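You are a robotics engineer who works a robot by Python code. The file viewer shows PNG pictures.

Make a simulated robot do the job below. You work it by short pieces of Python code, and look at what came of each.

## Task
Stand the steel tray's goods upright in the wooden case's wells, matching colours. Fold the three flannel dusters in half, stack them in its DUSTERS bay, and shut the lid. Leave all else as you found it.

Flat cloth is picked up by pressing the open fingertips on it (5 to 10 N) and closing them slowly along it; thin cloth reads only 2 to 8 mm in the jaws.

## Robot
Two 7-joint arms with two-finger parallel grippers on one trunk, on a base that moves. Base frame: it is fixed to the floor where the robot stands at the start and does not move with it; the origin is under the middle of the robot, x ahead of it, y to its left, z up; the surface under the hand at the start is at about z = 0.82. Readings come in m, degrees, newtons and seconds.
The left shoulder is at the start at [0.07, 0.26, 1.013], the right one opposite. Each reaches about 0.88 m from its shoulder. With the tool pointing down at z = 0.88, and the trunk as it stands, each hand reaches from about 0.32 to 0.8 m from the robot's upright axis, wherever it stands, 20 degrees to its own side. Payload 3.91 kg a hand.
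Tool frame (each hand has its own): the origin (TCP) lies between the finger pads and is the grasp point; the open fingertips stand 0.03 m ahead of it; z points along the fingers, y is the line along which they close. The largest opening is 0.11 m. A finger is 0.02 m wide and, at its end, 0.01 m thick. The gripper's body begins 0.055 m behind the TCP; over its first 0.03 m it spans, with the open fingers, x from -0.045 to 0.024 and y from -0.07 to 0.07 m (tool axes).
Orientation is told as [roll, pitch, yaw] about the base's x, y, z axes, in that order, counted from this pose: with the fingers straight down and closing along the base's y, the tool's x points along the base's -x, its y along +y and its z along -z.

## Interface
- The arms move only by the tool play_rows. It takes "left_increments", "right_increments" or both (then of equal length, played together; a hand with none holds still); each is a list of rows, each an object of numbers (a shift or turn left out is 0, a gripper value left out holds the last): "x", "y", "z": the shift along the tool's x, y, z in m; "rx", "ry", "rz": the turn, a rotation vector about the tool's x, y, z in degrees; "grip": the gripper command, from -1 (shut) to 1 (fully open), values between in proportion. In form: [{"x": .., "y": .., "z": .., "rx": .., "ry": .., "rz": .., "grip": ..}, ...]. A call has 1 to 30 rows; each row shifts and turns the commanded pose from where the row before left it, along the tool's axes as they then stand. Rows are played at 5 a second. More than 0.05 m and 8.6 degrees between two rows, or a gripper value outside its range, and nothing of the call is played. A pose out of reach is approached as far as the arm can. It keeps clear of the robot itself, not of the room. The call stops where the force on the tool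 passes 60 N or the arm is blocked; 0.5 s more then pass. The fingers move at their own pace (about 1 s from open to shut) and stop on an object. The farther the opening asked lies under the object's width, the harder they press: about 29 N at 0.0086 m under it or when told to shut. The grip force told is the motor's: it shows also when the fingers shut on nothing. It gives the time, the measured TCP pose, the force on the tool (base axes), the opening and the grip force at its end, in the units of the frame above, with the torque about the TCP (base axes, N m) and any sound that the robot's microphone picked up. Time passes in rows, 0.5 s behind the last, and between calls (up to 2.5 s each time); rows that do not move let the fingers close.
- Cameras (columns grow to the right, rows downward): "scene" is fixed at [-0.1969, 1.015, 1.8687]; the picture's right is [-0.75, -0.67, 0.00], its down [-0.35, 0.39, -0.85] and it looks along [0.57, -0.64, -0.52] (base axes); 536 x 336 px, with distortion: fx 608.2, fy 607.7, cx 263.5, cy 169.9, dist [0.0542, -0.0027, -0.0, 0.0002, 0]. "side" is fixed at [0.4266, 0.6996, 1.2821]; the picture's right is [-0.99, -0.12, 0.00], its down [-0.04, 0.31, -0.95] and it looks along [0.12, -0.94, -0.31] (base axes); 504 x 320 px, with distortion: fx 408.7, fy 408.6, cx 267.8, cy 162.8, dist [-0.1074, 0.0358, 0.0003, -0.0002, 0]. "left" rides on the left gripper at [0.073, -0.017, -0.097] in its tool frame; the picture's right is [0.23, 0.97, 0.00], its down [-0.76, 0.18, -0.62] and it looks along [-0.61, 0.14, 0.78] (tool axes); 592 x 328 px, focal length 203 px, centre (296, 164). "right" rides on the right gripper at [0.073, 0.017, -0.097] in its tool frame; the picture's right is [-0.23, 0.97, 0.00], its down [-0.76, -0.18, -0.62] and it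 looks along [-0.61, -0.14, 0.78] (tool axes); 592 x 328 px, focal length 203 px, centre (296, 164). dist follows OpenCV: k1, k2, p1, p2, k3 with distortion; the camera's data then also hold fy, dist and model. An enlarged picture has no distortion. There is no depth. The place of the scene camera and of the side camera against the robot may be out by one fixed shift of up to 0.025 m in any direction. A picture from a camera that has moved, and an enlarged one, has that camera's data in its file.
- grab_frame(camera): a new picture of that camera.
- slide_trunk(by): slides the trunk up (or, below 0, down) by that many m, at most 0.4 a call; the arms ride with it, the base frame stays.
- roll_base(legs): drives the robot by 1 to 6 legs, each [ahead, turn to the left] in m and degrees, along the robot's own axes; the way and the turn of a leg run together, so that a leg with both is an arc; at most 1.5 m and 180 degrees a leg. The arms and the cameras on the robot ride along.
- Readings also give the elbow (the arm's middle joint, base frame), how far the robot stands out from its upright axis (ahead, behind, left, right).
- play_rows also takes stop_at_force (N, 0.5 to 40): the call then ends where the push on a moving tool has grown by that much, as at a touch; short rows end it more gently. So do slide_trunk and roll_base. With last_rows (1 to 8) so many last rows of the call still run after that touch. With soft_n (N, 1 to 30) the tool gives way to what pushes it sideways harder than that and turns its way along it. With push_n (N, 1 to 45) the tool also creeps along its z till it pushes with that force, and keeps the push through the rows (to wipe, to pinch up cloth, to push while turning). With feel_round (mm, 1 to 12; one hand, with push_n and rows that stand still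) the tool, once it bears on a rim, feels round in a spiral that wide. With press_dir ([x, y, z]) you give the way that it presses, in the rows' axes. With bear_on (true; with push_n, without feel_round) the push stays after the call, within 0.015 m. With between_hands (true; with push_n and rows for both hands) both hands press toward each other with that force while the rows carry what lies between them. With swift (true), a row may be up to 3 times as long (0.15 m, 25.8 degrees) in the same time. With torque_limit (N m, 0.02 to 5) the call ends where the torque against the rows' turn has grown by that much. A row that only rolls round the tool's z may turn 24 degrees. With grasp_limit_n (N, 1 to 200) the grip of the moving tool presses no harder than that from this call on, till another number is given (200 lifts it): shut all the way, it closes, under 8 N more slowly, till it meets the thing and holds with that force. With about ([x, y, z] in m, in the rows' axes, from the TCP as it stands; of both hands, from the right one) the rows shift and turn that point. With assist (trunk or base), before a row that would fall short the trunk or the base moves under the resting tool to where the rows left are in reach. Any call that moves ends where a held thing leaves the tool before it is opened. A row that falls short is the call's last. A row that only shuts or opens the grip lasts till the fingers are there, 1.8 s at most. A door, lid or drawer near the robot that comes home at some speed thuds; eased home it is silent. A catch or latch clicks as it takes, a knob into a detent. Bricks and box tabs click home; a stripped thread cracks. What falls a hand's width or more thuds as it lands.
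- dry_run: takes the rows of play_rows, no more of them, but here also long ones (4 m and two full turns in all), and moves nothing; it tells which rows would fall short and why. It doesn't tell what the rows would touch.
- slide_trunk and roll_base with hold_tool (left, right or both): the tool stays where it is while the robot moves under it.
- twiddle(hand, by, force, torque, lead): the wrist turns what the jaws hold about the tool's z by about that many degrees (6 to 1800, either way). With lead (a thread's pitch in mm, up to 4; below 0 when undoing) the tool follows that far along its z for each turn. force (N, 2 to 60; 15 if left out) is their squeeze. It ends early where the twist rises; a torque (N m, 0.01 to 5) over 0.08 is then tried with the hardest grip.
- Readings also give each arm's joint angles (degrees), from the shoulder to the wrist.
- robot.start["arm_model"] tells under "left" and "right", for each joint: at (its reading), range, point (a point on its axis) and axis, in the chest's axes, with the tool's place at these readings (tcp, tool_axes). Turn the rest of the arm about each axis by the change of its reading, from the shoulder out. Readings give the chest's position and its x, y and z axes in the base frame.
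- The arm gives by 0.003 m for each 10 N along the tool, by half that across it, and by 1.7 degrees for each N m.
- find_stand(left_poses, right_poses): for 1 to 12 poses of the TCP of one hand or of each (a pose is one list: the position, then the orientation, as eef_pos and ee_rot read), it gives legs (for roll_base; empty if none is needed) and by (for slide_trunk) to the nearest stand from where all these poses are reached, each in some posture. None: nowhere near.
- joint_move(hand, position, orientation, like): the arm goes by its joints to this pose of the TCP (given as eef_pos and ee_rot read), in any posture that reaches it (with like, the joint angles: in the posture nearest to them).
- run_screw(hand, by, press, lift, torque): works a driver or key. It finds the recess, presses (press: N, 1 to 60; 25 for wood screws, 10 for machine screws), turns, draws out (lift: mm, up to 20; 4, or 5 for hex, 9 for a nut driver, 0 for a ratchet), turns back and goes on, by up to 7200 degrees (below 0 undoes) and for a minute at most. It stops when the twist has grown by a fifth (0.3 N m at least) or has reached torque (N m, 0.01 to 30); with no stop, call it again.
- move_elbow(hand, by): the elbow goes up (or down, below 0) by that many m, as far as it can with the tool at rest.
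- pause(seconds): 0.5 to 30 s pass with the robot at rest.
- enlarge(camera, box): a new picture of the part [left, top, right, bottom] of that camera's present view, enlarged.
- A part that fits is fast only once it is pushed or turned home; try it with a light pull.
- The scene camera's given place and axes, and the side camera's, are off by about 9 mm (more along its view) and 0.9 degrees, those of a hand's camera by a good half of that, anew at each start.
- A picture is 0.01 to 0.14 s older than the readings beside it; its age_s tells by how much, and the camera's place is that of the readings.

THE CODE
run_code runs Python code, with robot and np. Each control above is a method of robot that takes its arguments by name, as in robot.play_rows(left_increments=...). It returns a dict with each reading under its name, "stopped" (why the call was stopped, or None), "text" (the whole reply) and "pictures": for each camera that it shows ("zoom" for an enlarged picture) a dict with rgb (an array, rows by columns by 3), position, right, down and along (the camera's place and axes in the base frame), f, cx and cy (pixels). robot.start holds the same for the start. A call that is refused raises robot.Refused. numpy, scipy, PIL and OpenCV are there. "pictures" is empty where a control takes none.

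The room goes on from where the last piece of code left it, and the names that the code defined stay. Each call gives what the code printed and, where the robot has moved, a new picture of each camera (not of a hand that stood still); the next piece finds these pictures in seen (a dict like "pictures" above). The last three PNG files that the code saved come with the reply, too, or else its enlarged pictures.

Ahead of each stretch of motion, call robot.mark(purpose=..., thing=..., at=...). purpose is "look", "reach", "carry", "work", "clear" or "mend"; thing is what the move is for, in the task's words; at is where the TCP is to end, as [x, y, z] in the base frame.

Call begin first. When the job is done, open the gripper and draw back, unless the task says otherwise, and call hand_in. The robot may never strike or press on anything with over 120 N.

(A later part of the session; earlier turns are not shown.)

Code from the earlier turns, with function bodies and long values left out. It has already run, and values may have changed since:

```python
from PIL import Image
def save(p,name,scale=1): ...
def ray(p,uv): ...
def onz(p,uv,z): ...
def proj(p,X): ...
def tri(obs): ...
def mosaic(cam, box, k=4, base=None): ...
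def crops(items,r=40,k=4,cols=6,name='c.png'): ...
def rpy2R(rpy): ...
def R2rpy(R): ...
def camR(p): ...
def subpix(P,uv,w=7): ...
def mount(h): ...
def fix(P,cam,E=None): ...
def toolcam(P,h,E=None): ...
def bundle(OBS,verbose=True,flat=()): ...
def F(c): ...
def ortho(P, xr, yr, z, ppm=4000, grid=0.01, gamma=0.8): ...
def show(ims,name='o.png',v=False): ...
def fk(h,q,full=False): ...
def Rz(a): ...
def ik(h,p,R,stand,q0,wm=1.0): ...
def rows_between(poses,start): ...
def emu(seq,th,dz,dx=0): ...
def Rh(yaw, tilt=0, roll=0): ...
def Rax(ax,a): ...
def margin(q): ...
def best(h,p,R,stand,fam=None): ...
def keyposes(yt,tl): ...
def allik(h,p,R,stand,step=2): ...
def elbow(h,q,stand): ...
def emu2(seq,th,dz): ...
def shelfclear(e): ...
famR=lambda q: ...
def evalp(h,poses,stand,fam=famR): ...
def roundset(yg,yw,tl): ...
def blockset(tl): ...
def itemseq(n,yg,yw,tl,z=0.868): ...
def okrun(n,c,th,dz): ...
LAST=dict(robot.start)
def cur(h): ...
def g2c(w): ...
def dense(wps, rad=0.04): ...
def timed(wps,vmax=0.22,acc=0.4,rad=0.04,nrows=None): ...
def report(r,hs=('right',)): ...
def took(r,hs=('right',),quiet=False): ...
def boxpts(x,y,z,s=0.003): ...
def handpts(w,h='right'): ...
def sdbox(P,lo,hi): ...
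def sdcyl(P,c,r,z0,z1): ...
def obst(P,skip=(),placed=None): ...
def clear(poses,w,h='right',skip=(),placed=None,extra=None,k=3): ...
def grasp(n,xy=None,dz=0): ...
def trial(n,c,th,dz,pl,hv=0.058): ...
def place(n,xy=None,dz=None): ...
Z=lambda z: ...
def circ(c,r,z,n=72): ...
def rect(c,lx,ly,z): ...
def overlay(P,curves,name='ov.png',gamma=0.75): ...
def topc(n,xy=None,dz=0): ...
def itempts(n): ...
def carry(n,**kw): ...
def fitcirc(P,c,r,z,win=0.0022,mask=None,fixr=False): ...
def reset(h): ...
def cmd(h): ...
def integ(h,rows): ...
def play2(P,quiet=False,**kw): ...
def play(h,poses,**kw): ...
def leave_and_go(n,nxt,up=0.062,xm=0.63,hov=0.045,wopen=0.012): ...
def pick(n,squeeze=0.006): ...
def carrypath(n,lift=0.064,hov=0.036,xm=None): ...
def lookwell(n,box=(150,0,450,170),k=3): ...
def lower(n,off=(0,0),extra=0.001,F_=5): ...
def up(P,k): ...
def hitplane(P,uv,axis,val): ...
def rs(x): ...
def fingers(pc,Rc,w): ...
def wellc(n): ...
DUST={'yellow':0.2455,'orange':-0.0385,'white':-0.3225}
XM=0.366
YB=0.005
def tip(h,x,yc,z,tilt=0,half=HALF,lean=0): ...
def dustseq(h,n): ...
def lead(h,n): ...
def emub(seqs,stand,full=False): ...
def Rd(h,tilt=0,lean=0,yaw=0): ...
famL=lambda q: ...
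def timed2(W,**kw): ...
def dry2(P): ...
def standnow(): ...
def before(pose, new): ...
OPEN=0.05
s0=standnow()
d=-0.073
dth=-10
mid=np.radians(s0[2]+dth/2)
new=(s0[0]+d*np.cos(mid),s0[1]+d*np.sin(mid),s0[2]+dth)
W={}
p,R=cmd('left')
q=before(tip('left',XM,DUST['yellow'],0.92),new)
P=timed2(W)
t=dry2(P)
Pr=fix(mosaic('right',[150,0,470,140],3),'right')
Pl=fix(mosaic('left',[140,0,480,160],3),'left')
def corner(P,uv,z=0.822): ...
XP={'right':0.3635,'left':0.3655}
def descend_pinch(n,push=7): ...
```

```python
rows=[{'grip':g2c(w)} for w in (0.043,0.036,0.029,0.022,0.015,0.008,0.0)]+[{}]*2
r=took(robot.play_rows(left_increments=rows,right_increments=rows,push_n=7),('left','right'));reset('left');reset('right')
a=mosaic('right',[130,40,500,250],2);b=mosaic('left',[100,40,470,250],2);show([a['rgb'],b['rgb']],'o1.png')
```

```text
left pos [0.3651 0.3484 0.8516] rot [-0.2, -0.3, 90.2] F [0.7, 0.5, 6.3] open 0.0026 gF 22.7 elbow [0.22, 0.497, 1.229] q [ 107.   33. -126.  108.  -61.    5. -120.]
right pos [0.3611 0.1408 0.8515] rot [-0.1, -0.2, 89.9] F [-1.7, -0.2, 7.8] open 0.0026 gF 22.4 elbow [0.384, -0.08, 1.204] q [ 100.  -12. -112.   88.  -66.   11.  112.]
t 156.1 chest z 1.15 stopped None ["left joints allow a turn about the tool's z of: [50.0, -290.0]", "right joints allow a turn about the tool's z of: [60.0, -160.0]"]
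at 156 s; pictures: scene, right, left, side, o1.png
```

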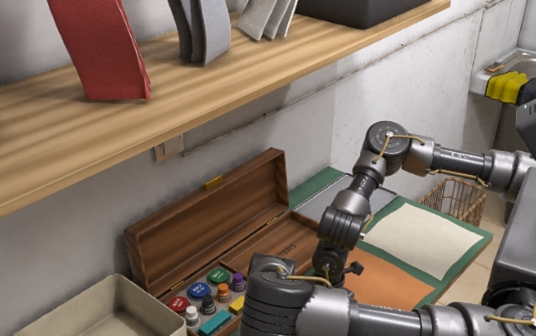

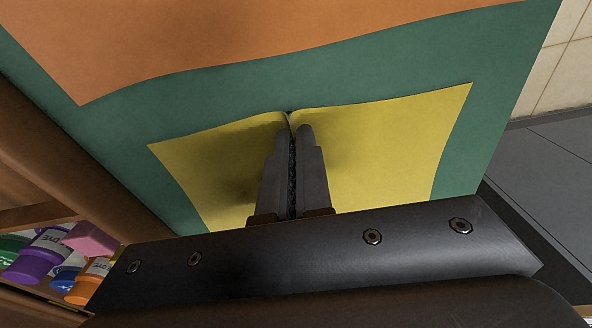

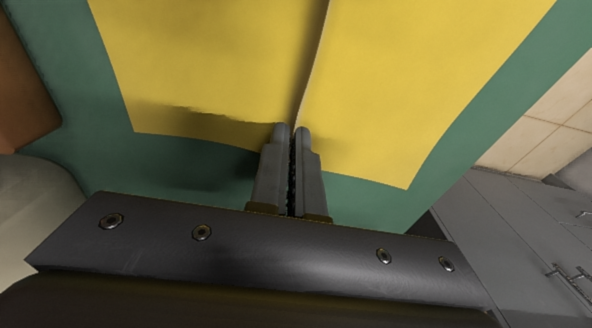

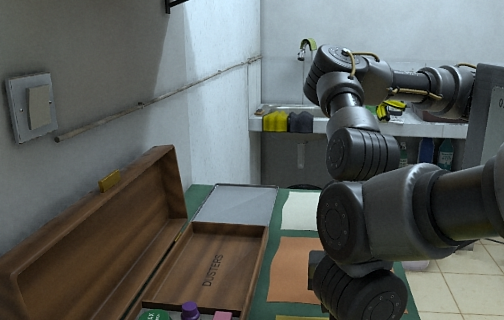

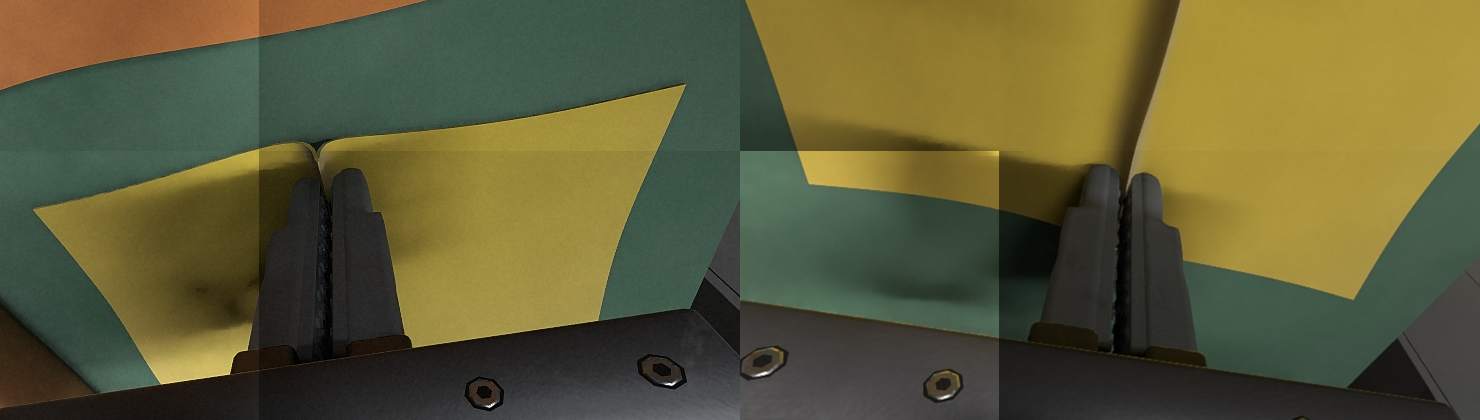

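```python
A=fix(a,'right');B=fix(b,'left')
print('R',corner(A,(34,209)),corner(A,(686,84)));print('L',corner(B,(68,184)),corner(B,(614,299)))
yc=DUST['yellow']
W={h:[(*cmd(h),None),(*tip(h,0.365,yc,0.93,half=0.1045),None,0.06),(*tip(h,0.41,yc-0.02,0.985,8,half=0.1045),None)] for h in ('left','right')}
P=timed2(W,vmax=0.1,acc=0.2);t=dry2(P);print(t)
if 'every' in t:
    robot.mark(purpose='work',thing='yellow flannel duster',at=P['right'][-1][0].tolist())
    play2(P)
```

```text
R [0.4665 0.1201 0.822 ] [0.252  0.1273 0.822 ]
L [0.4714 0.37   0.822 ] [0.2578 0.3769 0.822 ]
every row is in reach
left pos [0.4058 0.3309 1.0113] rot [-8.0, 0.4, 89.6] F [0.5, -1.5, 0.0] open 0.0026 gF 22.9 elbow [0.187, 0.482, 1.324] q [ 124.   32. -120.  107.  -67.   17. -119.]
right pos [0.4075 0.1218 1.0124] rot [-8.1, 0.2, 89.9] F [-0.5, 1.5, 0.1] open 0.0026 gF 22.3 elbow [0.353, -0.113, 1.331] q [ 121.   -8. -108.   90.  -70.   23.  110.]
t 158.8 chest z 1.1498 stopped None ["left joints allow a turn about the tool's z of: [50.0, -290.0]", "right joints allow a turn about the tool's z of: [60.0, -180.0]"]
    left rows 11 err mm [-0.   0.9 -3.4] deg [-0.4  0.  -0.4] None
    right rows 11 err mm [ 1.7  0.8 -2.3] deg [-0.2 -0.1 -0.1] None
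at 159 s; pictures: scene, right, left, side
```

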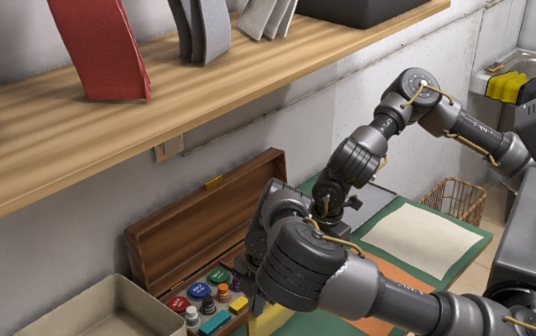

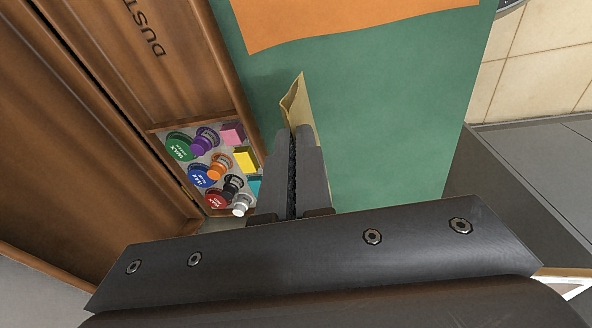

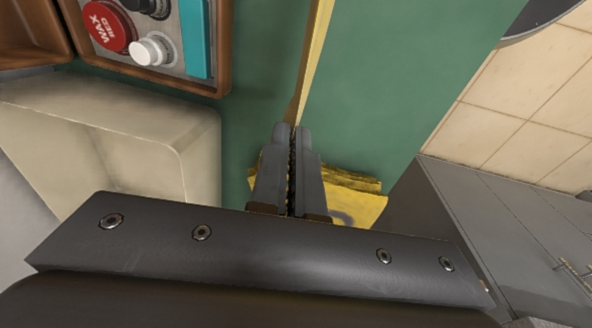

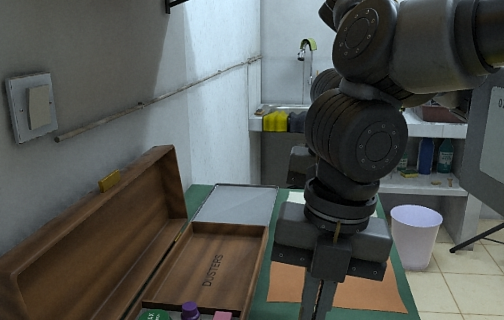

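```python
HF=0.1043;TL=33
W={h:[(*cmd(h),None),(*tip(h,0.5,0.05,0.992,20,HF),None,0.08),(*tip(h,0.61,YB,0.985,30,HF),None,0.05),(*tip(h,0.682,YB,0.972,TL,HF),None)] for h in ('left','right')}
P=timed2(W,vmax=0.13,acc=0.15);t=dry2(P);print(t,len(P['left']),[clear(P[h],0.003,h) for h in P])
if 'every' in t:
    robot.mark(purpose='carry',thing='yellow flannel duster',at=tip('right',0.573,YB,0.838,TL,HF)[0].tolist())
    play2(P)
    a=mosaic('right',[150,0,450,200],3);b=mosaic('side',[120,130,320,320],3)
    save(a,'o1.png');save(b,'o2.png')
```

```text
every row is in reach 18 [[('lid', np.float64(40.9)), ('tab', np.float64(62.9)), ('wall', np.float64(99.0))], [('lid', np.float64(31.7)), ('wall', np.float64(99.0)), ('back', np.float64(111.4))]]
left pos [0.6654 0.1089 0.9948] rot [-32.6, -0.1, 89.9] F [0.5, -0.7, -0.5] open 0.0026 gF 22.4 elbow [0.312, 0.219, 1.242] q [ 107.  -12. -123.   46.  -52.   11. -124.]
right pos [ 0.6676 -0.0989  0.9968] rot [-33.2, 0.1, 89.9] F [-0.6, 0.4, 0.3] open 0.0026 gF 22.0 elbow [0.408, -0.292, 1.285] q [ 114.   20. -122.   83.  -61.   -7.   75.]
t 163.9 chest z 1.15 stopped None ["left joints allow a turn about the tool's z of: [70.0, -360.0]", "right joints allow a turn about the tool's z of: [110.0, -260.0]"]
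    left rows 18 err mm [-0.3 -0.4 -2.4] deg [ 0.1  0.4 -0.1] None
    right rows 18 err mm [ 1.9  0.4 -0.4] deg [-0.1 -0.2 -0.1] None
at 164 s; pictures: scene, right, left, side, o1.png, o2.png
```

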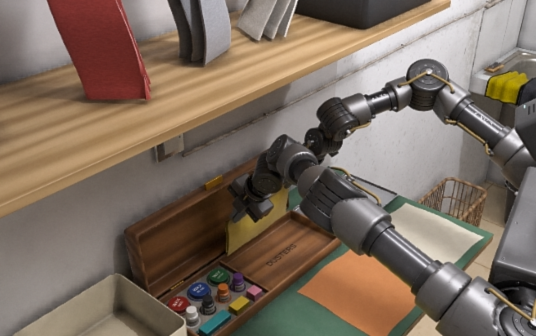

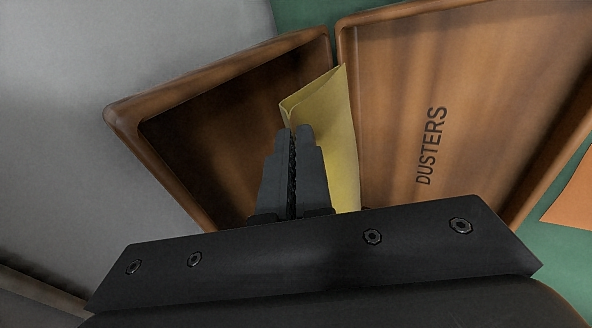

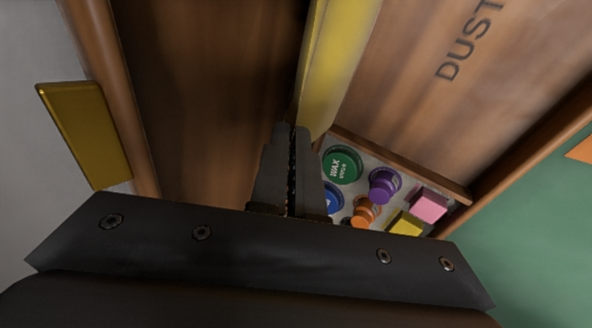

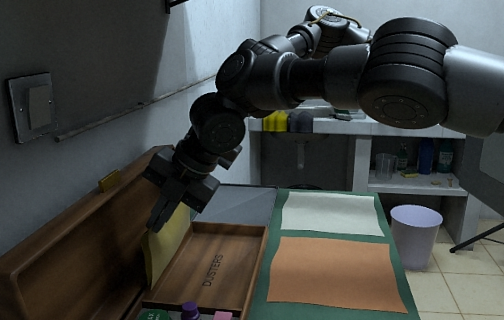

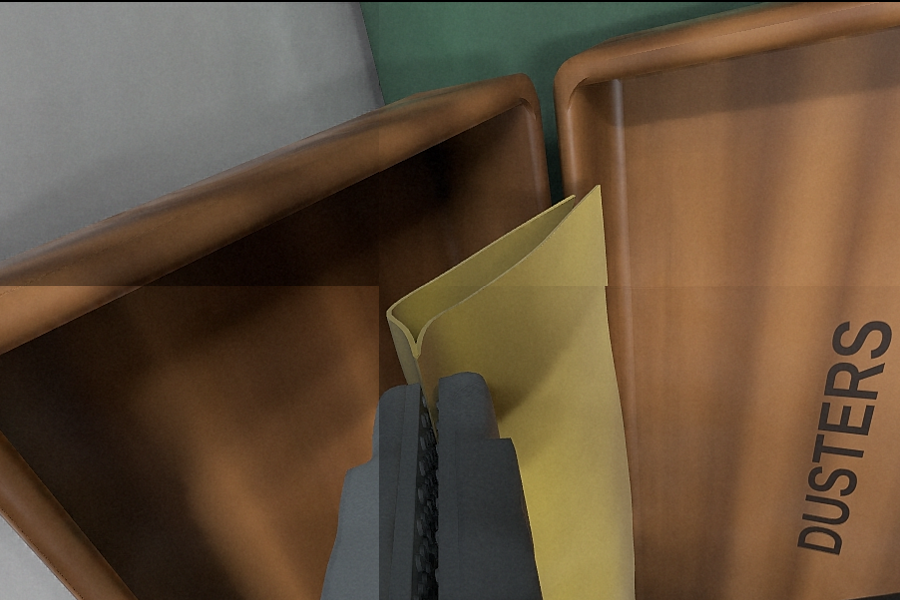

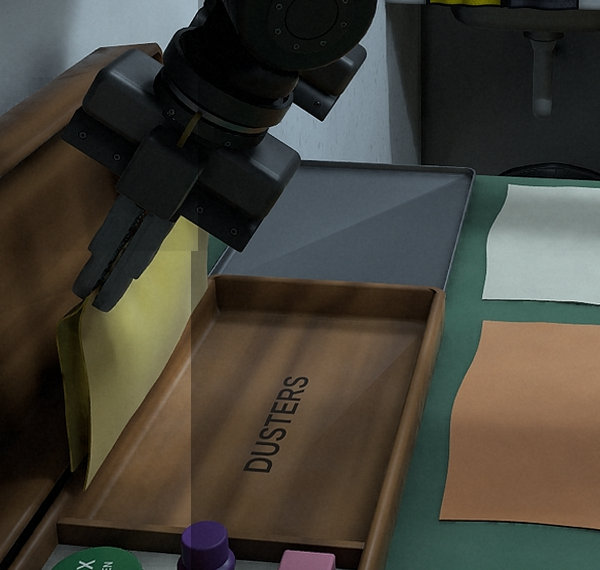

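```python
A=fix(a,'right');B=fix(b,'side');C=fix(mosaic('scene',[200,190,310,270],6),'scene');save(C,'o1.png')
for uv in ((599,185),(574,195)):
    print('R',[hitplane(A,uv,1,y) for y in (-0.115,-0.122)])
for uv in ((86,488),(72,473)):
    print('S',[hitplane(B,uv,1,y) for y in (0.128,0.135)])
print(tri([(B,(86,488)),(fix(seen['scene'],'scene'),(228,254.5))]))
```

```text
R [array([ 0.688 , -0.115 ,  0.8589]), array([ 0.6774, -0.122 ,  0.8843])]
R [array([ 0.6932, -0.115 ,  0.8673]), array([ 0.6819, -0.122 ,  0.8917])]
S [array([0.6882, 0.128 , 0.8567]), array([0.6848, 0.135 , 0.862 ])]
S [array([0.6956, 0.128 , 0.8661]), array([0.6922, 0.135 , 0.8713])]
(array([0.6908, 0.1239, 0.8552]), array([0.0016, 0.0016]))
at 165 s; pictures: o1.png
```

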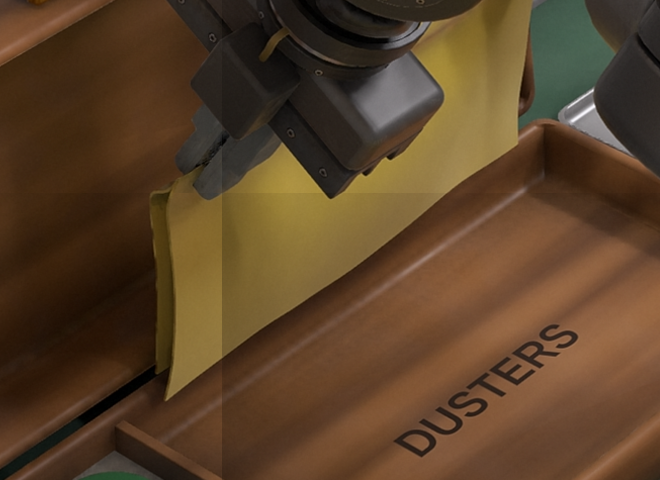

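```python
def laypath(dz=0,xe=0.568,ze=0.838,x0=0.675):
    pts=[(x0,0.955+dz),(x0-0.001,0.937+dz),(x0-0.025,0.922+dz),(0.612,0.888+dz),(xe+0.008,ze+0.012+dz),(xe,ze+dz)]
    return {h:[(*cmd(h),None)]+[(*tip(h,x,YB,z,TL,HF),None,0.02) for x,z in pts] for h in ('left','right')}
P=timed2(laypath(),vmax=0.06,acc=0.15);t=dry2(P);print(t,len(P['left']),[clear(P[h],0.003,h) for h in P])
if 'every' in t:
    play2(P)
    a=mosaic('right',[100,0,450,220],3);b=mosaic('side',[120,180,300,320],4);c=mosaic('scene',[200,190,350,300],4)
    save(a,'o1.png');save(b,'o2.png');save(c,'o3.png')
```

```text
every row is in reach 17 [[('table', np.float64(12.2)), ('front', np.float64(13.3)), ('div', np.float64(31.2))], [('table', np.float64(12.2)), ('front', np.float64(13.3)), ('endR', np.float64(31.7))]]
left pos [0.5517 0.1093 0.8625] rot [-32.9, 0.3, 89.9] F [0.8, -1.6, -0.3] open 0.0026 gF 22.3 elbow [0.317, 0.292, 1.207] q [ 101.   -1. -122.   85.  -49.  -18. -106.]
right pos [ 0.5527 -0.0997  0.8618] rot [-33.2, 0.0, 89.9] F [-0.2, 1.1, 0.4] open 0.0026 gF 21.8 elbow [0.426, -0.294, 1.22] q [ 104.   21. -125.  108.  -62.  -29.   97.]
t 168.9 chest z 1.1506 stopped None ["left joints allow a turn about the tool's z of: [80.0, -310.0]", "right joints allow a turn about the tool's z of: [80.0, -270.0]"]
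    left rows 17 err mm [ 0.  -0.  -0.7] deg [-0.3  0.1 -0.1] None
    right rows 17 err mm [ 1.  -0.4 -1.4] deg [-0.  -0.2 -0.1] None
at 169 s; pictures: scene, right, left, side, o1.png, o2.png, o3.png
```

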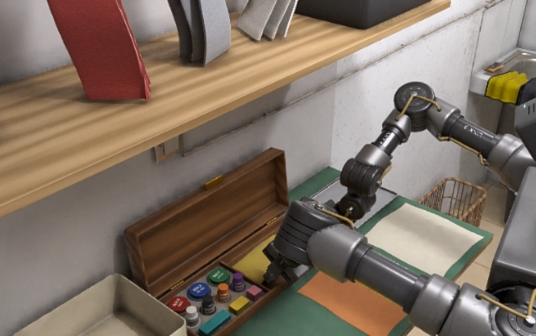

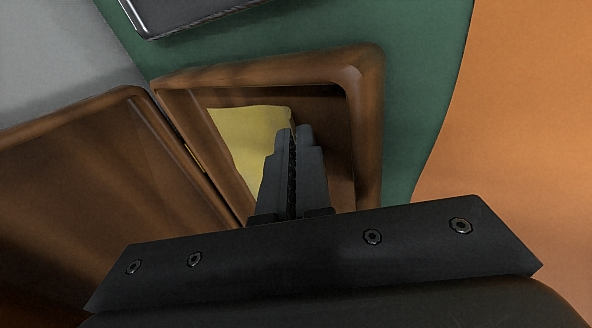

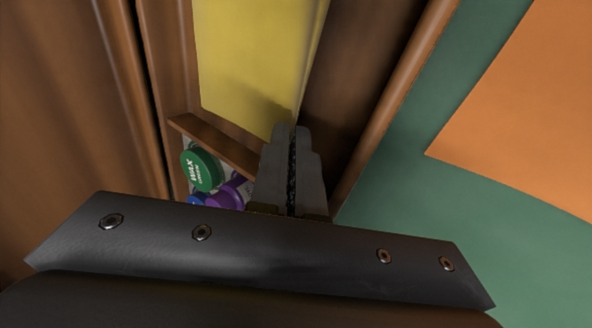

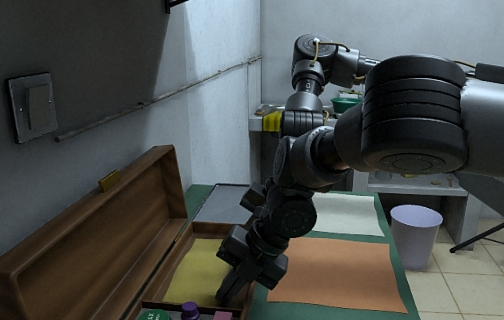

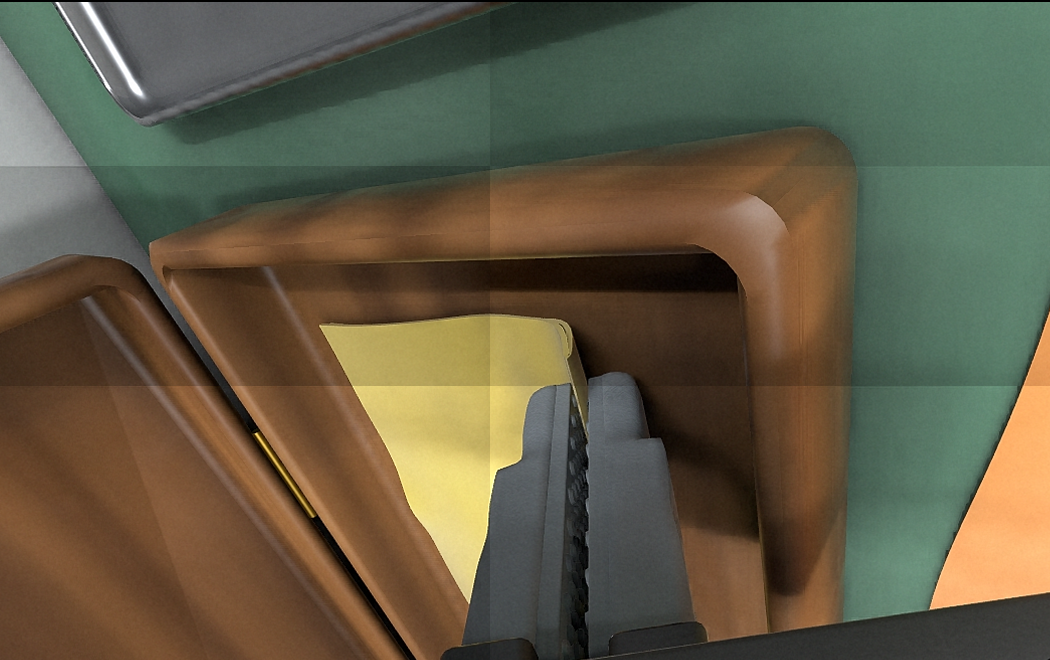

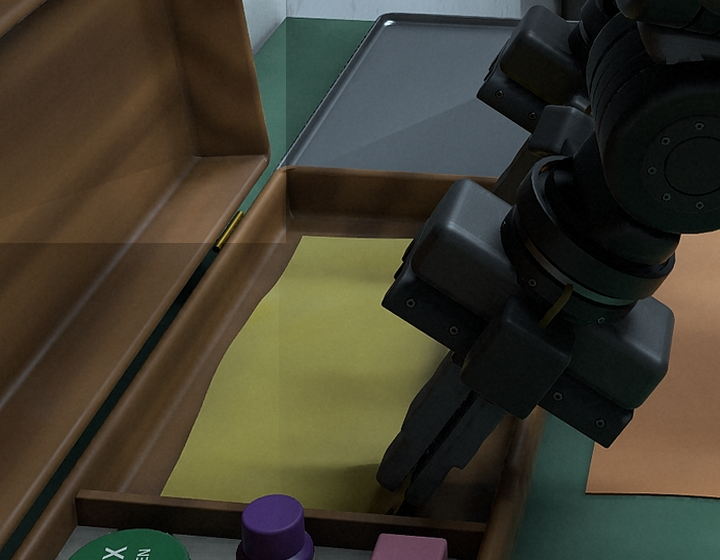

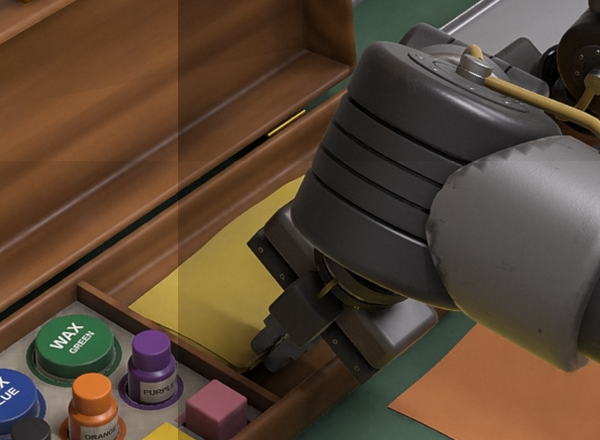

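```python
def release_to(n,ends,wrel=0.014):
    cp={h:cmd(h) for h in ('left','right')}
    robot.mark(purpose='clear',thing=n+' flannel duster',at=ends['right'][0].tolist())
    P={}
    W={}
    for h in cp:
        p,R=cp[h];u=-R[:,2]
        W[h]=[(p,R,None),(p+0.035*u,R,None,0.012),(p+0.035*u+[-0.02,0,0.045],Rd(h,25),None,0.03),(*ends[h],OPEN)]
    P=timed2(W,vmax=0.13,acc=0.15)
    P={h:[(*cp[h],g2c(wrel))]+P[h] for h in P}
    t=dry2(P);c=[clear([q for q in P[h] if q[2] is None or q[2]<-0.5],wrel,h,k=2)+clear([q for q in P[h] if q[2] is not None and q[2]>-0.5],OPEN,h,k=1) for h in P];print(t,len(P['left']),c)
    if 'every' in t: return play2(P)
r=release_to('yellow',{h:tip(h,0.43,DUST['orange']+0.015,0.9) for h in ('left','right')})
def lookbay():
    b=fix(mosaic('side',[130,200,290,320],5),'side');c=fix(mosaic('scene',[210,200,350,300],5),'scene')
    save(b,'o2.png');save(c,'o3.png');return b,c
b,c=lookbay()
```

```text
every row is in reach 16 [[('front', np.float64(7.7)), ('table', np.float64(9.0)), ('front', np.float64(46.3))], [('front', np.float64(7.8)), ('table', np.float64(8.8)), ('front', np.float64(45.9))]]
left pos [0.4301 0.0803 0.9286] rot [-0.3, 0.0, 90.1] F [0.4, -0.1, 0.2] open 0.0504 gF 0.0 elbow [0.305, 0.276, 1.265] q [ 110.   -3. -112.   89.  -67.   20. -100.]
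right pos [ 0.4306 -0.1284  0.929 ] rot [-0.1, 0.0, 90.1] F [0.0, 0.0, 0.4] open 0.0504 gF 0.1 elbow [0.401, -0.349, 1.277] q [ 114.   29. -117.  119.  -67.   11.   99.]
t 172.7 chest z 1.1497 stopped None ["left joints allow a turn about the tool's z of: [80.0, -270.0]", "right joints allow a turn about the tool's z of: [70.0, -270.0]"]
    left rows 16 err mm [ 0.1 -0.2 -1.4] deg [ 0.  -0.3  0.1] None
    right rows 16 err mm [ 0.6 -0.9 -1. ] deg [ 0.  -0.1  0.1] None
at 173 s; pictures: scene, right, left, side, o2.png, o3.png
```

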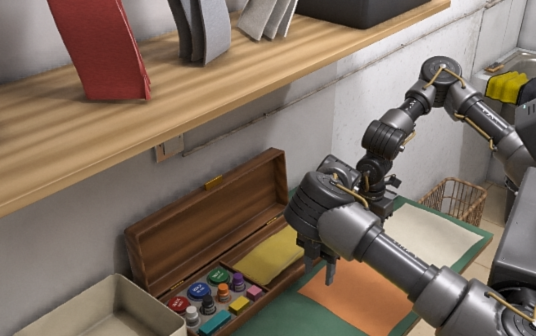

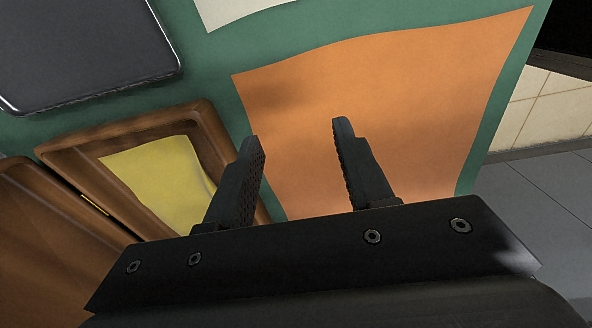

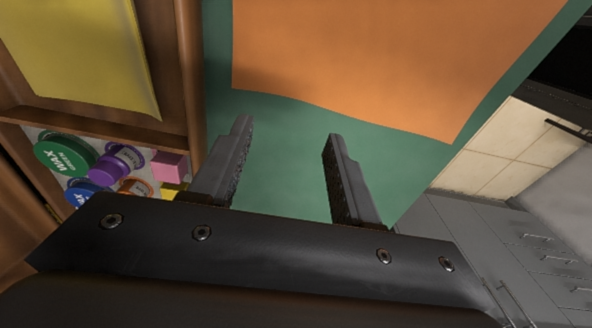

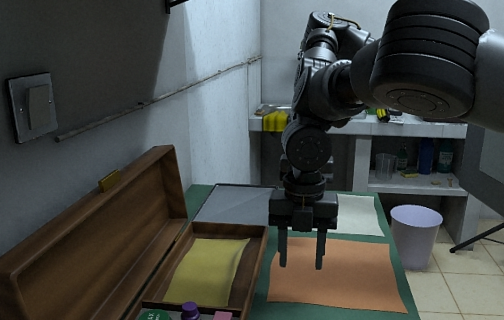

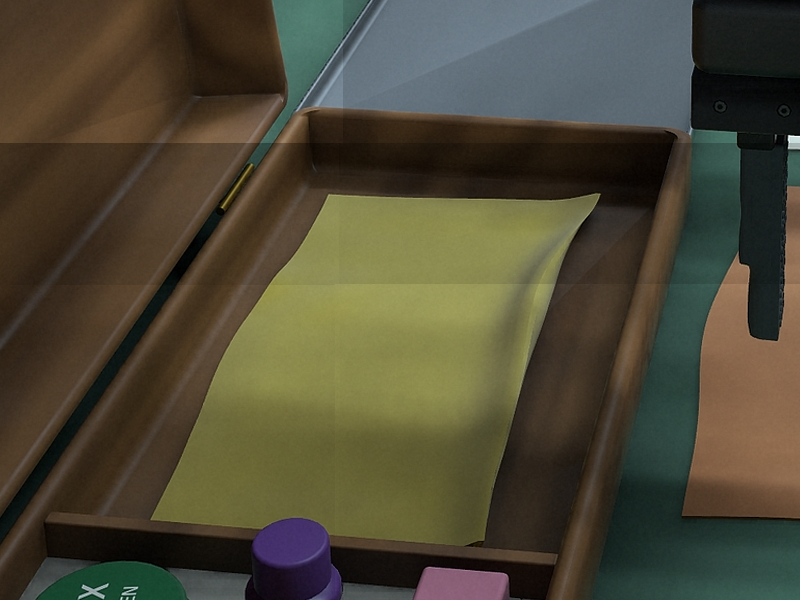

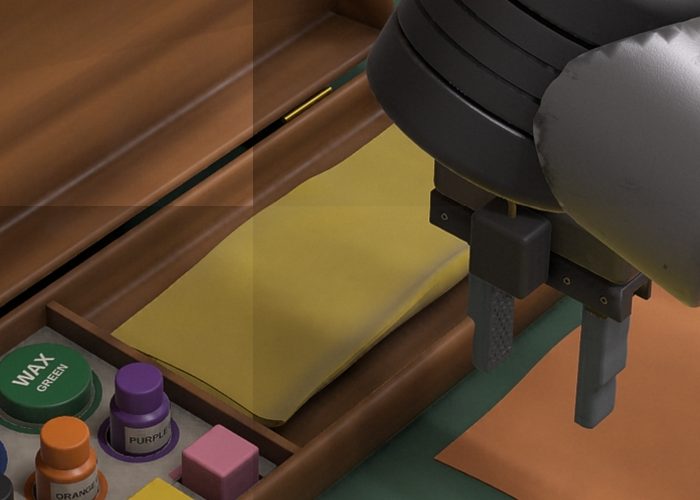

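```python
Pr=fix(mosaic('right',[80,120,230,240],6),'right');Pl=fix(mosaic('left',[0,0,180,135],5),'left')
overlay(Pr,[],'o1.png',0.6);overlay(Pl,[],'o2.png',0.6)
show([ortho(c,(0.51,0.71),(-0.16,0.17),0.829,2500),ortho(b,(0.51,0.71),(-0.16,0.17),0.829,2500)],'o3.png')
A=fix(mosaic('right',[210,0,560,100],3),'right');B=fix(mosaic('left',[210,60,480,160],3),'left')
print('R',corner(A,((231-210)*3,75*3)),corner(A,((535-210)*3,5*3)));print('L',corner(B,((232-210)*3,(87-60)*3)),corner(B,((452-210)*3,(144-60)*3)))
for f in ('o1.png','o2.png','o3.png'): Image.open(f).save(f)
```

```text
R [ 0.4853 -0.1638  0.822 ] [ 0.2349 -0.1568  0.822 ]
L [0.4904 0.0858 0.822 ] [0.2399 0.0926 0.822 ]
at 173 s; pictures: o1.png, o2.png, o3.png
```

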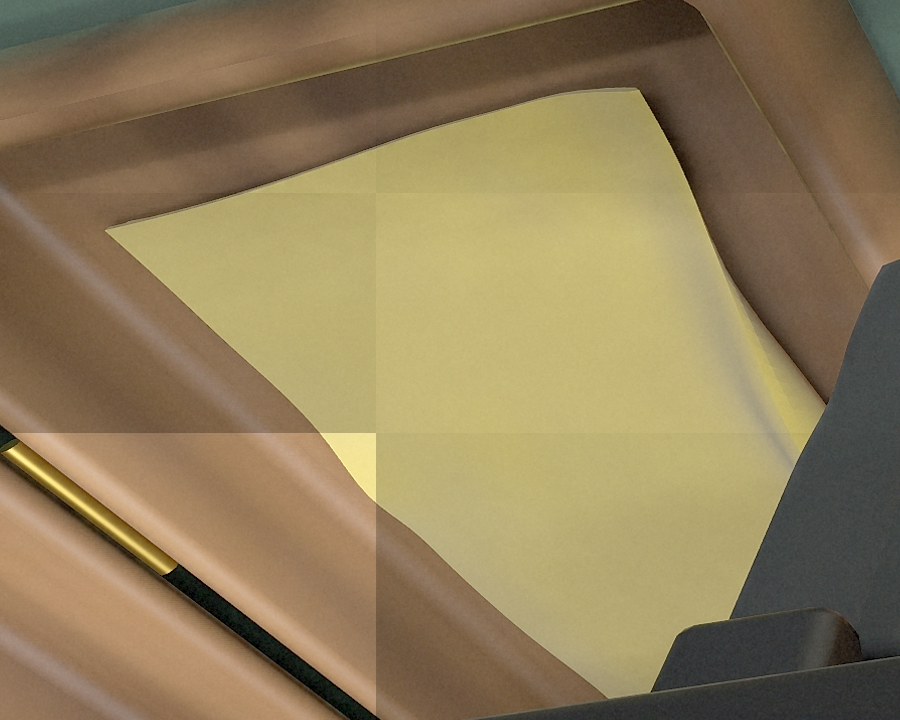

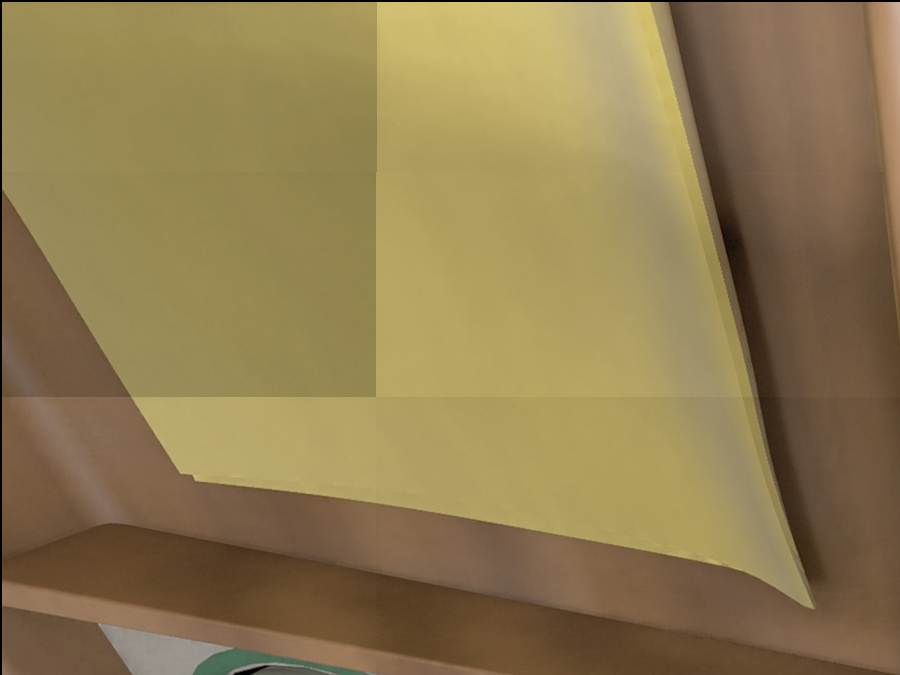

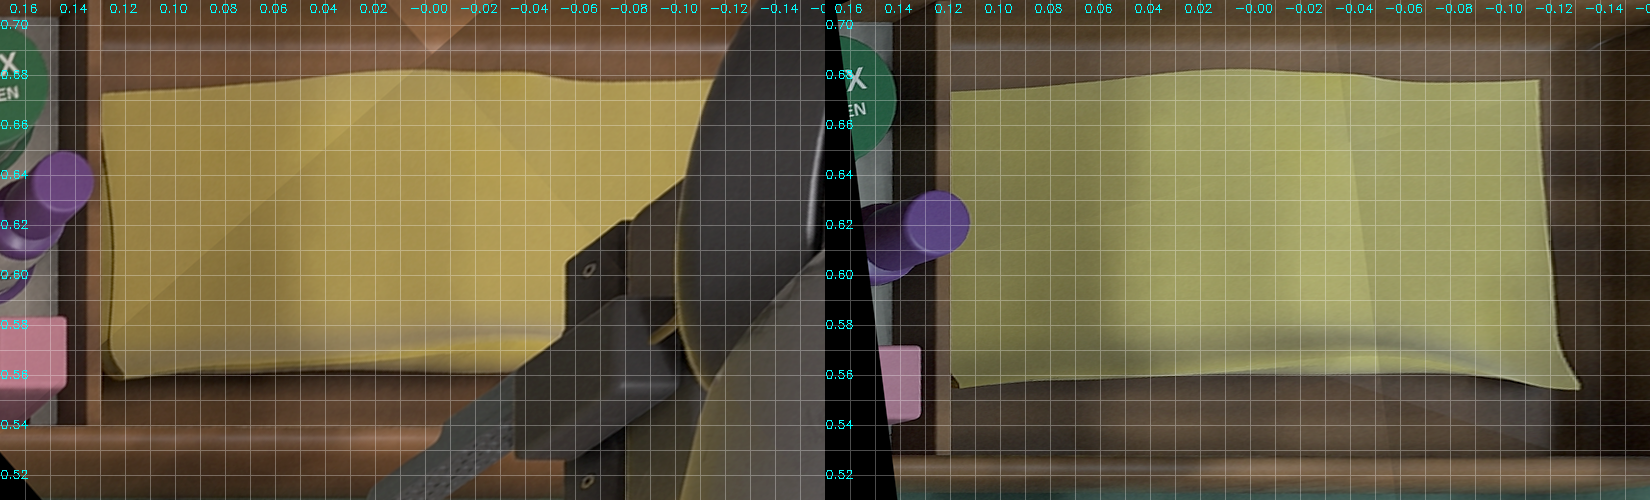

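```python
s0=standnow();cp={h:cmd(h) for h in ('left','right')}
for n in ('orange','white'):
    st_=(s0[0],s0[1],-11,1.15)
    print(n,emub({h:[cp[h]]+dustseq(h,n) for h in cp},st_)[:300],{h:[int(best(h,p,R,st_,famR if h=='right' else famL)[1]) for p,R in dustseq(h,n)] for h in cp})
robot.mark(purpose='reach',thing='orange flannel duster',at=tip('right',XM,DUST['orange'],0.822)[0].tolist())
took(robot.roll_base(legs=[[0,-11-s0[2]]],hold_tool='both'),('left','right'));print(standnow());reset('left');reset('right')
DUST['orange']=-0.0388;XP={'right':0.3635,'left':0.366}
def pinch(n,push=7):
    W={h:[(*cmd(h),None),(*tip(h,XP[h],DUST[n],0.85),None,0.03),(*tip(h,XP[h],DUST[n],0.824),None)] for h in ('left','right')}
    P=timed2(W,vmax=0.15,acc=0.25);t=dry2(P);print(t)
    if 'every' not in t: return False
    robot.mark(purpose='reach',thing=n+' flannel duster',at=W['right'][-1][0].tolist())
    play2(P)
    robot.mark(purpose='work',thing=n+' flannel duster',at=tip('right',XP['right'],DUST[n],0.821)[0].tolist())
    rows=[{}]*5
    r=took(robot.play_rows(left_increments=rows,right_increments=rows,push_n=push,bear_on=True),('left','right'))
    if min(r['left_contact_force'][2],r['right_contact_force'][2])<4: reset('left');reset('right');return False
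    rows=[{'grip':g2c(w)} for w in (0.043,0.036,0.029,0.022,0.015,0.008,0.0)]+[{}]*2
    r=took(robot.play_rows(left_increments=rows,right_increments=rows,push_n=push),('left','right'));reset('left');reset('right')
    return True
if LAST['stopped'] is None: pinch('orange')
```

```text
orange every row is in reach {'left': [15, 17, -1, 17, 23, 23, 22, 15], 'right': [25, 24, 26, 22, 10, 17, 20, 19]}
white every row is in reach {'left': [5, 4, 4, 22, 23, 23, 22, 15], 'right': [16, 18, 17, 26, 10, 17, 20, 19]}
left pos [0.4304 0.0825 0.9287] rot [-0.2, 0.2, 90.1] F [0.2, -0.1, 0.1] open 0.0504 gF 0.1 elbow [0.399, 0.307, 1.268] q [ 112.   28. -114.  117.  -70.   11.  -82.]
right pos [ 0.4311 -0.126   0.929 ] rot [-0.1, -0.1, 90.0] F [0.1, -0.1, 0.2] open 0.0504 gF 0.0 elbow [0.31, -0.323, 1.27] q [ 110.   -1. -113.   91.  -66.   20.   81.]
t 176.8 chest z 1.1505 stopped None []
[ -0.0688  -0.0203 -10.7   ]
every row is in reach
left pos [0.3655 0.065  0.8539] rot [-0.1, 0.2, 90.1] F [0.2, -0.2, 0.0] open 0.0504 gF 0.0 elbow [0.419, 0.274, 1.212] q [ 102.   23. -115.  126.  -67.   -3.  -69.]
right pos [ 0.3635 -0.1431  0.8534] rot [-0.1, -0.1, 90.0] F [-0.1, 0.1, 0.5] open 0.0504 gF 0.0 elbow [0.319, -0.354, 1.218] q [ 102.    3. -114.  107.  -64.    5.   91.]
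t 178.6 chest z 1.1506 stopped None ["left joints allow a turn about the tool's z of: [100.0, -240.0]", "right joints allow a turn about the tool's z of: [80.0, -270.0]"]
    left rows 7 err mm [-0.5 -0.2 -0.1] deg [-0.2 -0.1  0.1] None
    right rows 7 err mm [ 0.  -0.3 -0.6] deg [ 0.1 -0.1 -0. ] None
left pos [0.3657 0.0652 0.8516] rot [-0.1, 0.1, 90.1] F [0.5, 0.5, 8.8] open 0.0504 gF 0.1 elbow [0.42, 0.274, 1.21] q [ 102.   23. -115.  126.  -67.   -3.  -69.]
right pos [ 0.3634 -0.1433  0.8516] rot [-0.1, 0.0, 90.0] F [1.1, -0.5, 5.9] open 0.0504 gF 0.1 elbow [0.32, -0.353, 1.216] q [ 102.    3. -114.  106.  -64.    5.   91.]
t 179.9 chest z 1.1506 stopped None ["left joints allow a turn about the tool's z of: [100.0, -240.0]", "right joints allow a turn about the tool's z of: [80.0, -270.0]"]
left pos [0.365  0.0651 0.8516] rot [-0.3, -0.2, 90.1] F [1.6, 0.8, 7.2] open 0.0026 gF 19.2 elbow [0.42, 0.272, 1.209] q [ 102.   23. -115.  126.  -68.   -3.  -69.]
right pos [ 0.3622 -0.1425  0.8515] rot [0.0, 0.0, 90.0] F [-2.8, -0.3, 8.7] open 0.0026 gF 28.5 elbow [0.32, -0.352, 1.216] q [ 102.    3. -114.  106.  -64.    5.   91.]
t 183.4 chest z 1.1506 stopped None ["left joints allow a turn about the tool's z of: [100.0, -240.0]", "right joints allow a turn about the tool's z of: [80.0, -270.0]"]
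at 183 s; pictures: scene, right, left, side
```

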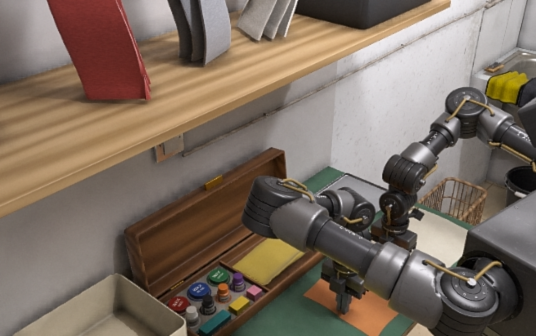

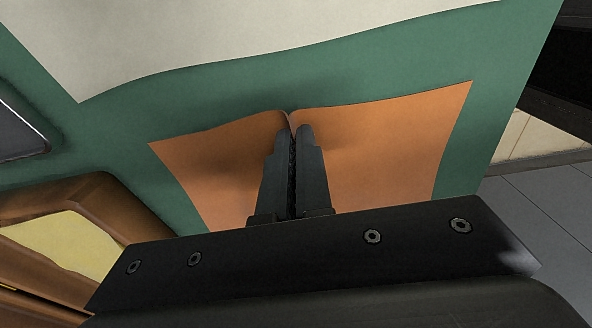

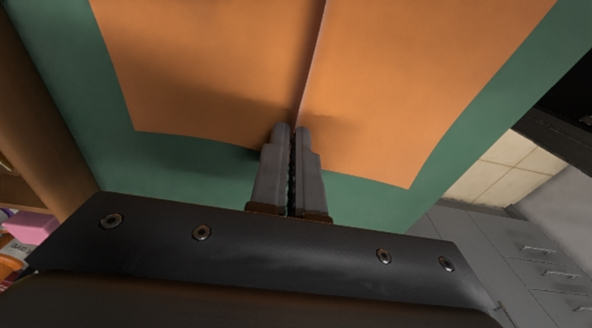

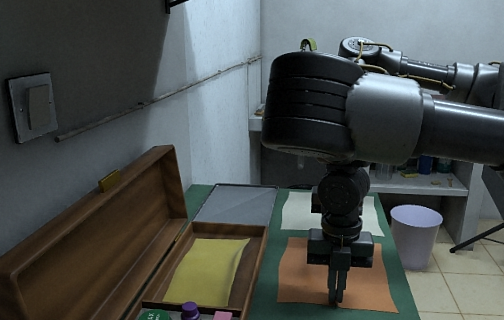

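```python
def lift_carry(n,dz=0):
    yc=DUST[n]
    W={h:[(*cmd(h),None),(*tip(h,0.365,yc,0.985,3,HF),None,0.05),(*tip(h,0.5,yc+0.72*(YB-yc),0.992,20,HF),None,0.07),(*tip(h,0.61,YB,0.987,30,HF),None,0.05),(*tip(h,0.675,YB,0.974+dz,TL,HF),None)] for h in ('left','right')}
    P=timed2(W,vmax=0.125,acc=0.15);t=dry2(P);print(t,len(P['left']),[clear(P[h][3:],0.003,h,k=2) for h in P])
    if 'every' not in t: return False
    robot.mark(purpose='carry',thing=n+' flannel duster',at=tip('right',0.568,YB,0.838+dz,TL,HF)[0].tolist())
    return play2(P)['stopped'] is None
if lift_carry('orange'):
    a=mosaic('right',[200,20,420,200],3);b=mosaic('side',[120,170,300,320],4)
    save(a,'o1.png');save(b,'o2.png')
```

```text
every row is in reach 23 [[('lid', np.float64(47.7)), ('table', np.float64(62.3))], [('lid', np.float64(34.6)), ('table', np.float64(62.2))]]
left pos [0.6608 0.1099 0.9944] rot [-32.5, 0.0, 90.0] F [0.2, -1.5, -0.6] open 0.0026 gF 19.4 elbow [0.397, 0.301, 1.279] q [ 114.   26. -120.   87.  -61.   -8. -109.]
right pos [ 0.6601 -0.0997  0.9966] rot [-32.8, 0.0, 90.1] F [-0.3, 1.5, 0.4] open 0.0026 gF 29.1 elbow [0.314, -0.226, 1.242] q [ 107.  -16. -122.   44.  -54.   11.   59.]
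t 188.4 chest z 1.1511 stopped None ["left joints allow a turn about the tool's z of: [70.0, -290.0]", "right joints allow a turn about the tool's z of: [250.0, -250.0]"]
    left rows 23 err mm [ 2.1  0.6 -4.8] deg [-0.   0.5  0. ] None
    right rows 23 err mm [ 1.4 -0.4 -2.6] deg [-0.   0.2  0.1] None
at 189 s; pictures: scene, right, left, side, o1.png, o2.png
```

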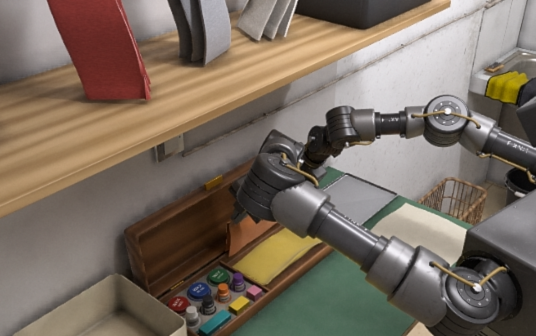

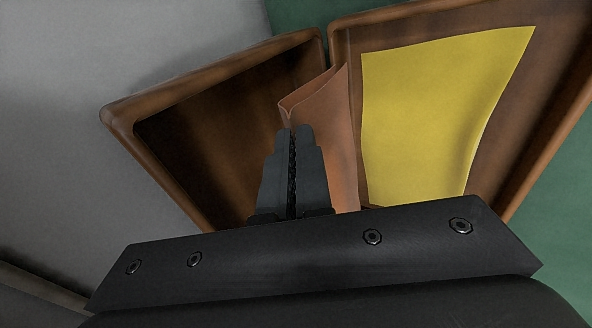

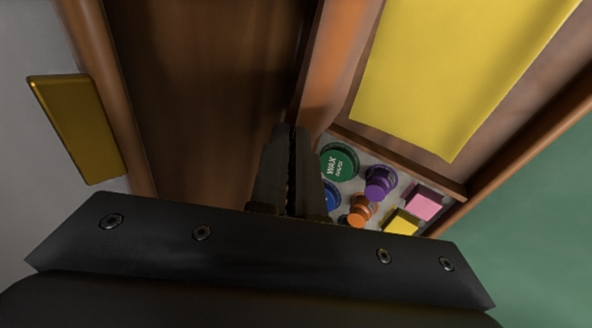

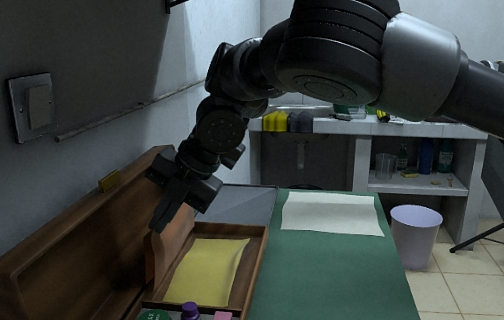

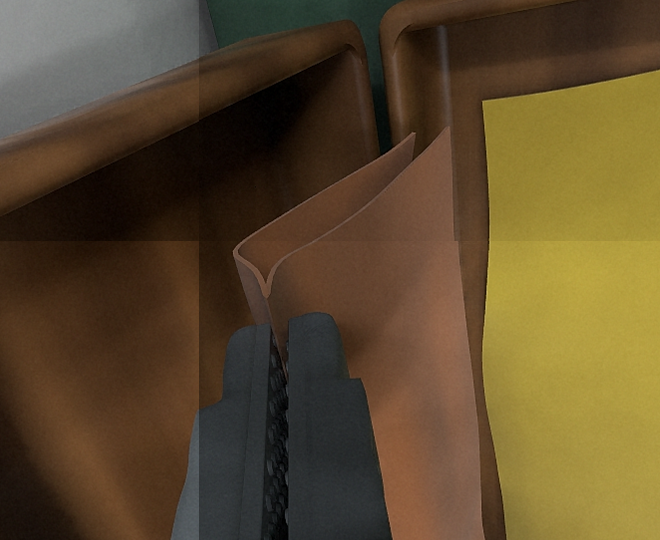

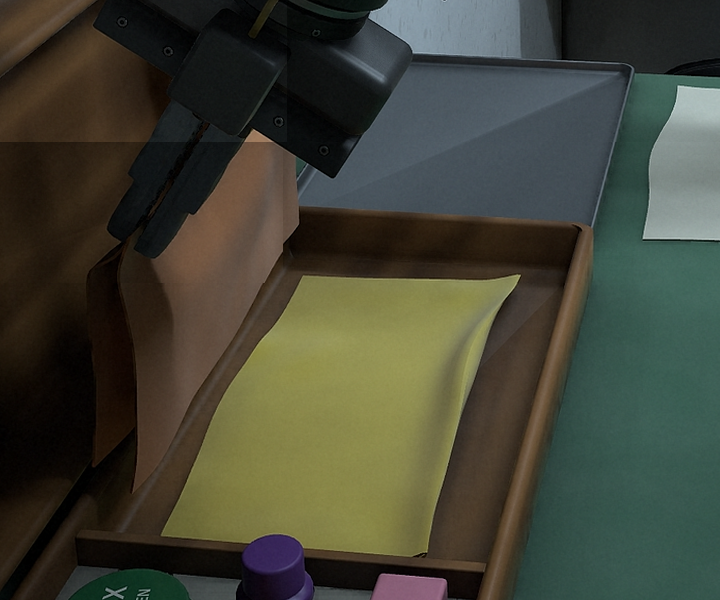

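```python
P=timed2(laypath(dz=0.003,xe=0.567,ze=0.842,x0=0.673),vmax=0.06,acc=0.15);t=dry2(P);print(t,len(P['left']),[clear(P[h],0.003,h) for h in P])
if 'every' in t:
    play2(P)
    a=mosaic('right',[160,60,400,220],4);b=mosaic('side',[130,200,280,320],5);c=mosaic('left',[150,0,350,170],4)
    save(a,'o1.png');save(b,'o2.png');save(c,'o3.png')
```

```text
every row is in reach 16 [[('front', np.float64(16.2)), ('table', np.float64(19.2)), ('div', np.float64(31.2))], [('front', np.float64(16.2)), ('table', np.float64(19.2)), ('endR', np.float64(31.7))]]
left pos [0.5509 0.1089 0.8687] rot [-33.2, 0.1, 90.0] F [0.5, -0.3, -0.4] open 0.0026 gF 19.3 elbow [0.411, 0.313, 1.214] q [ 103.   29. -122.  111.  -62.  -31.  -89.]
right pos [ 0.551  -0.0997  0.8687] rot [-33.5, 0.0, 90.0] F [-0.2, 0.4, 0.6] open 0.0026 gF 29.2 elbow [0.326, -0.288, 1.209] q [ 101.   -7. -121.   82.  -53.  -17.   79.]
t 193.1 chest z 1.1507 stopped None ["left joints allow a turn about the tool's z of: [90.0, -260.0]", "right joints allow a turn about the tool's z of: [120.0, -260.0]"]
    left rows 16 err mm [ 0.2 -0.4 -1.5] deg [-0.1 -0.2  0. ] None
    right rows 16 err mm [ 0.3 -0.4 -1.5] deg [-0.  -0.5 -0. ] None
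at 193 s; pictures: scene, right, left, side, o1.png, o2.png, o3.png
```

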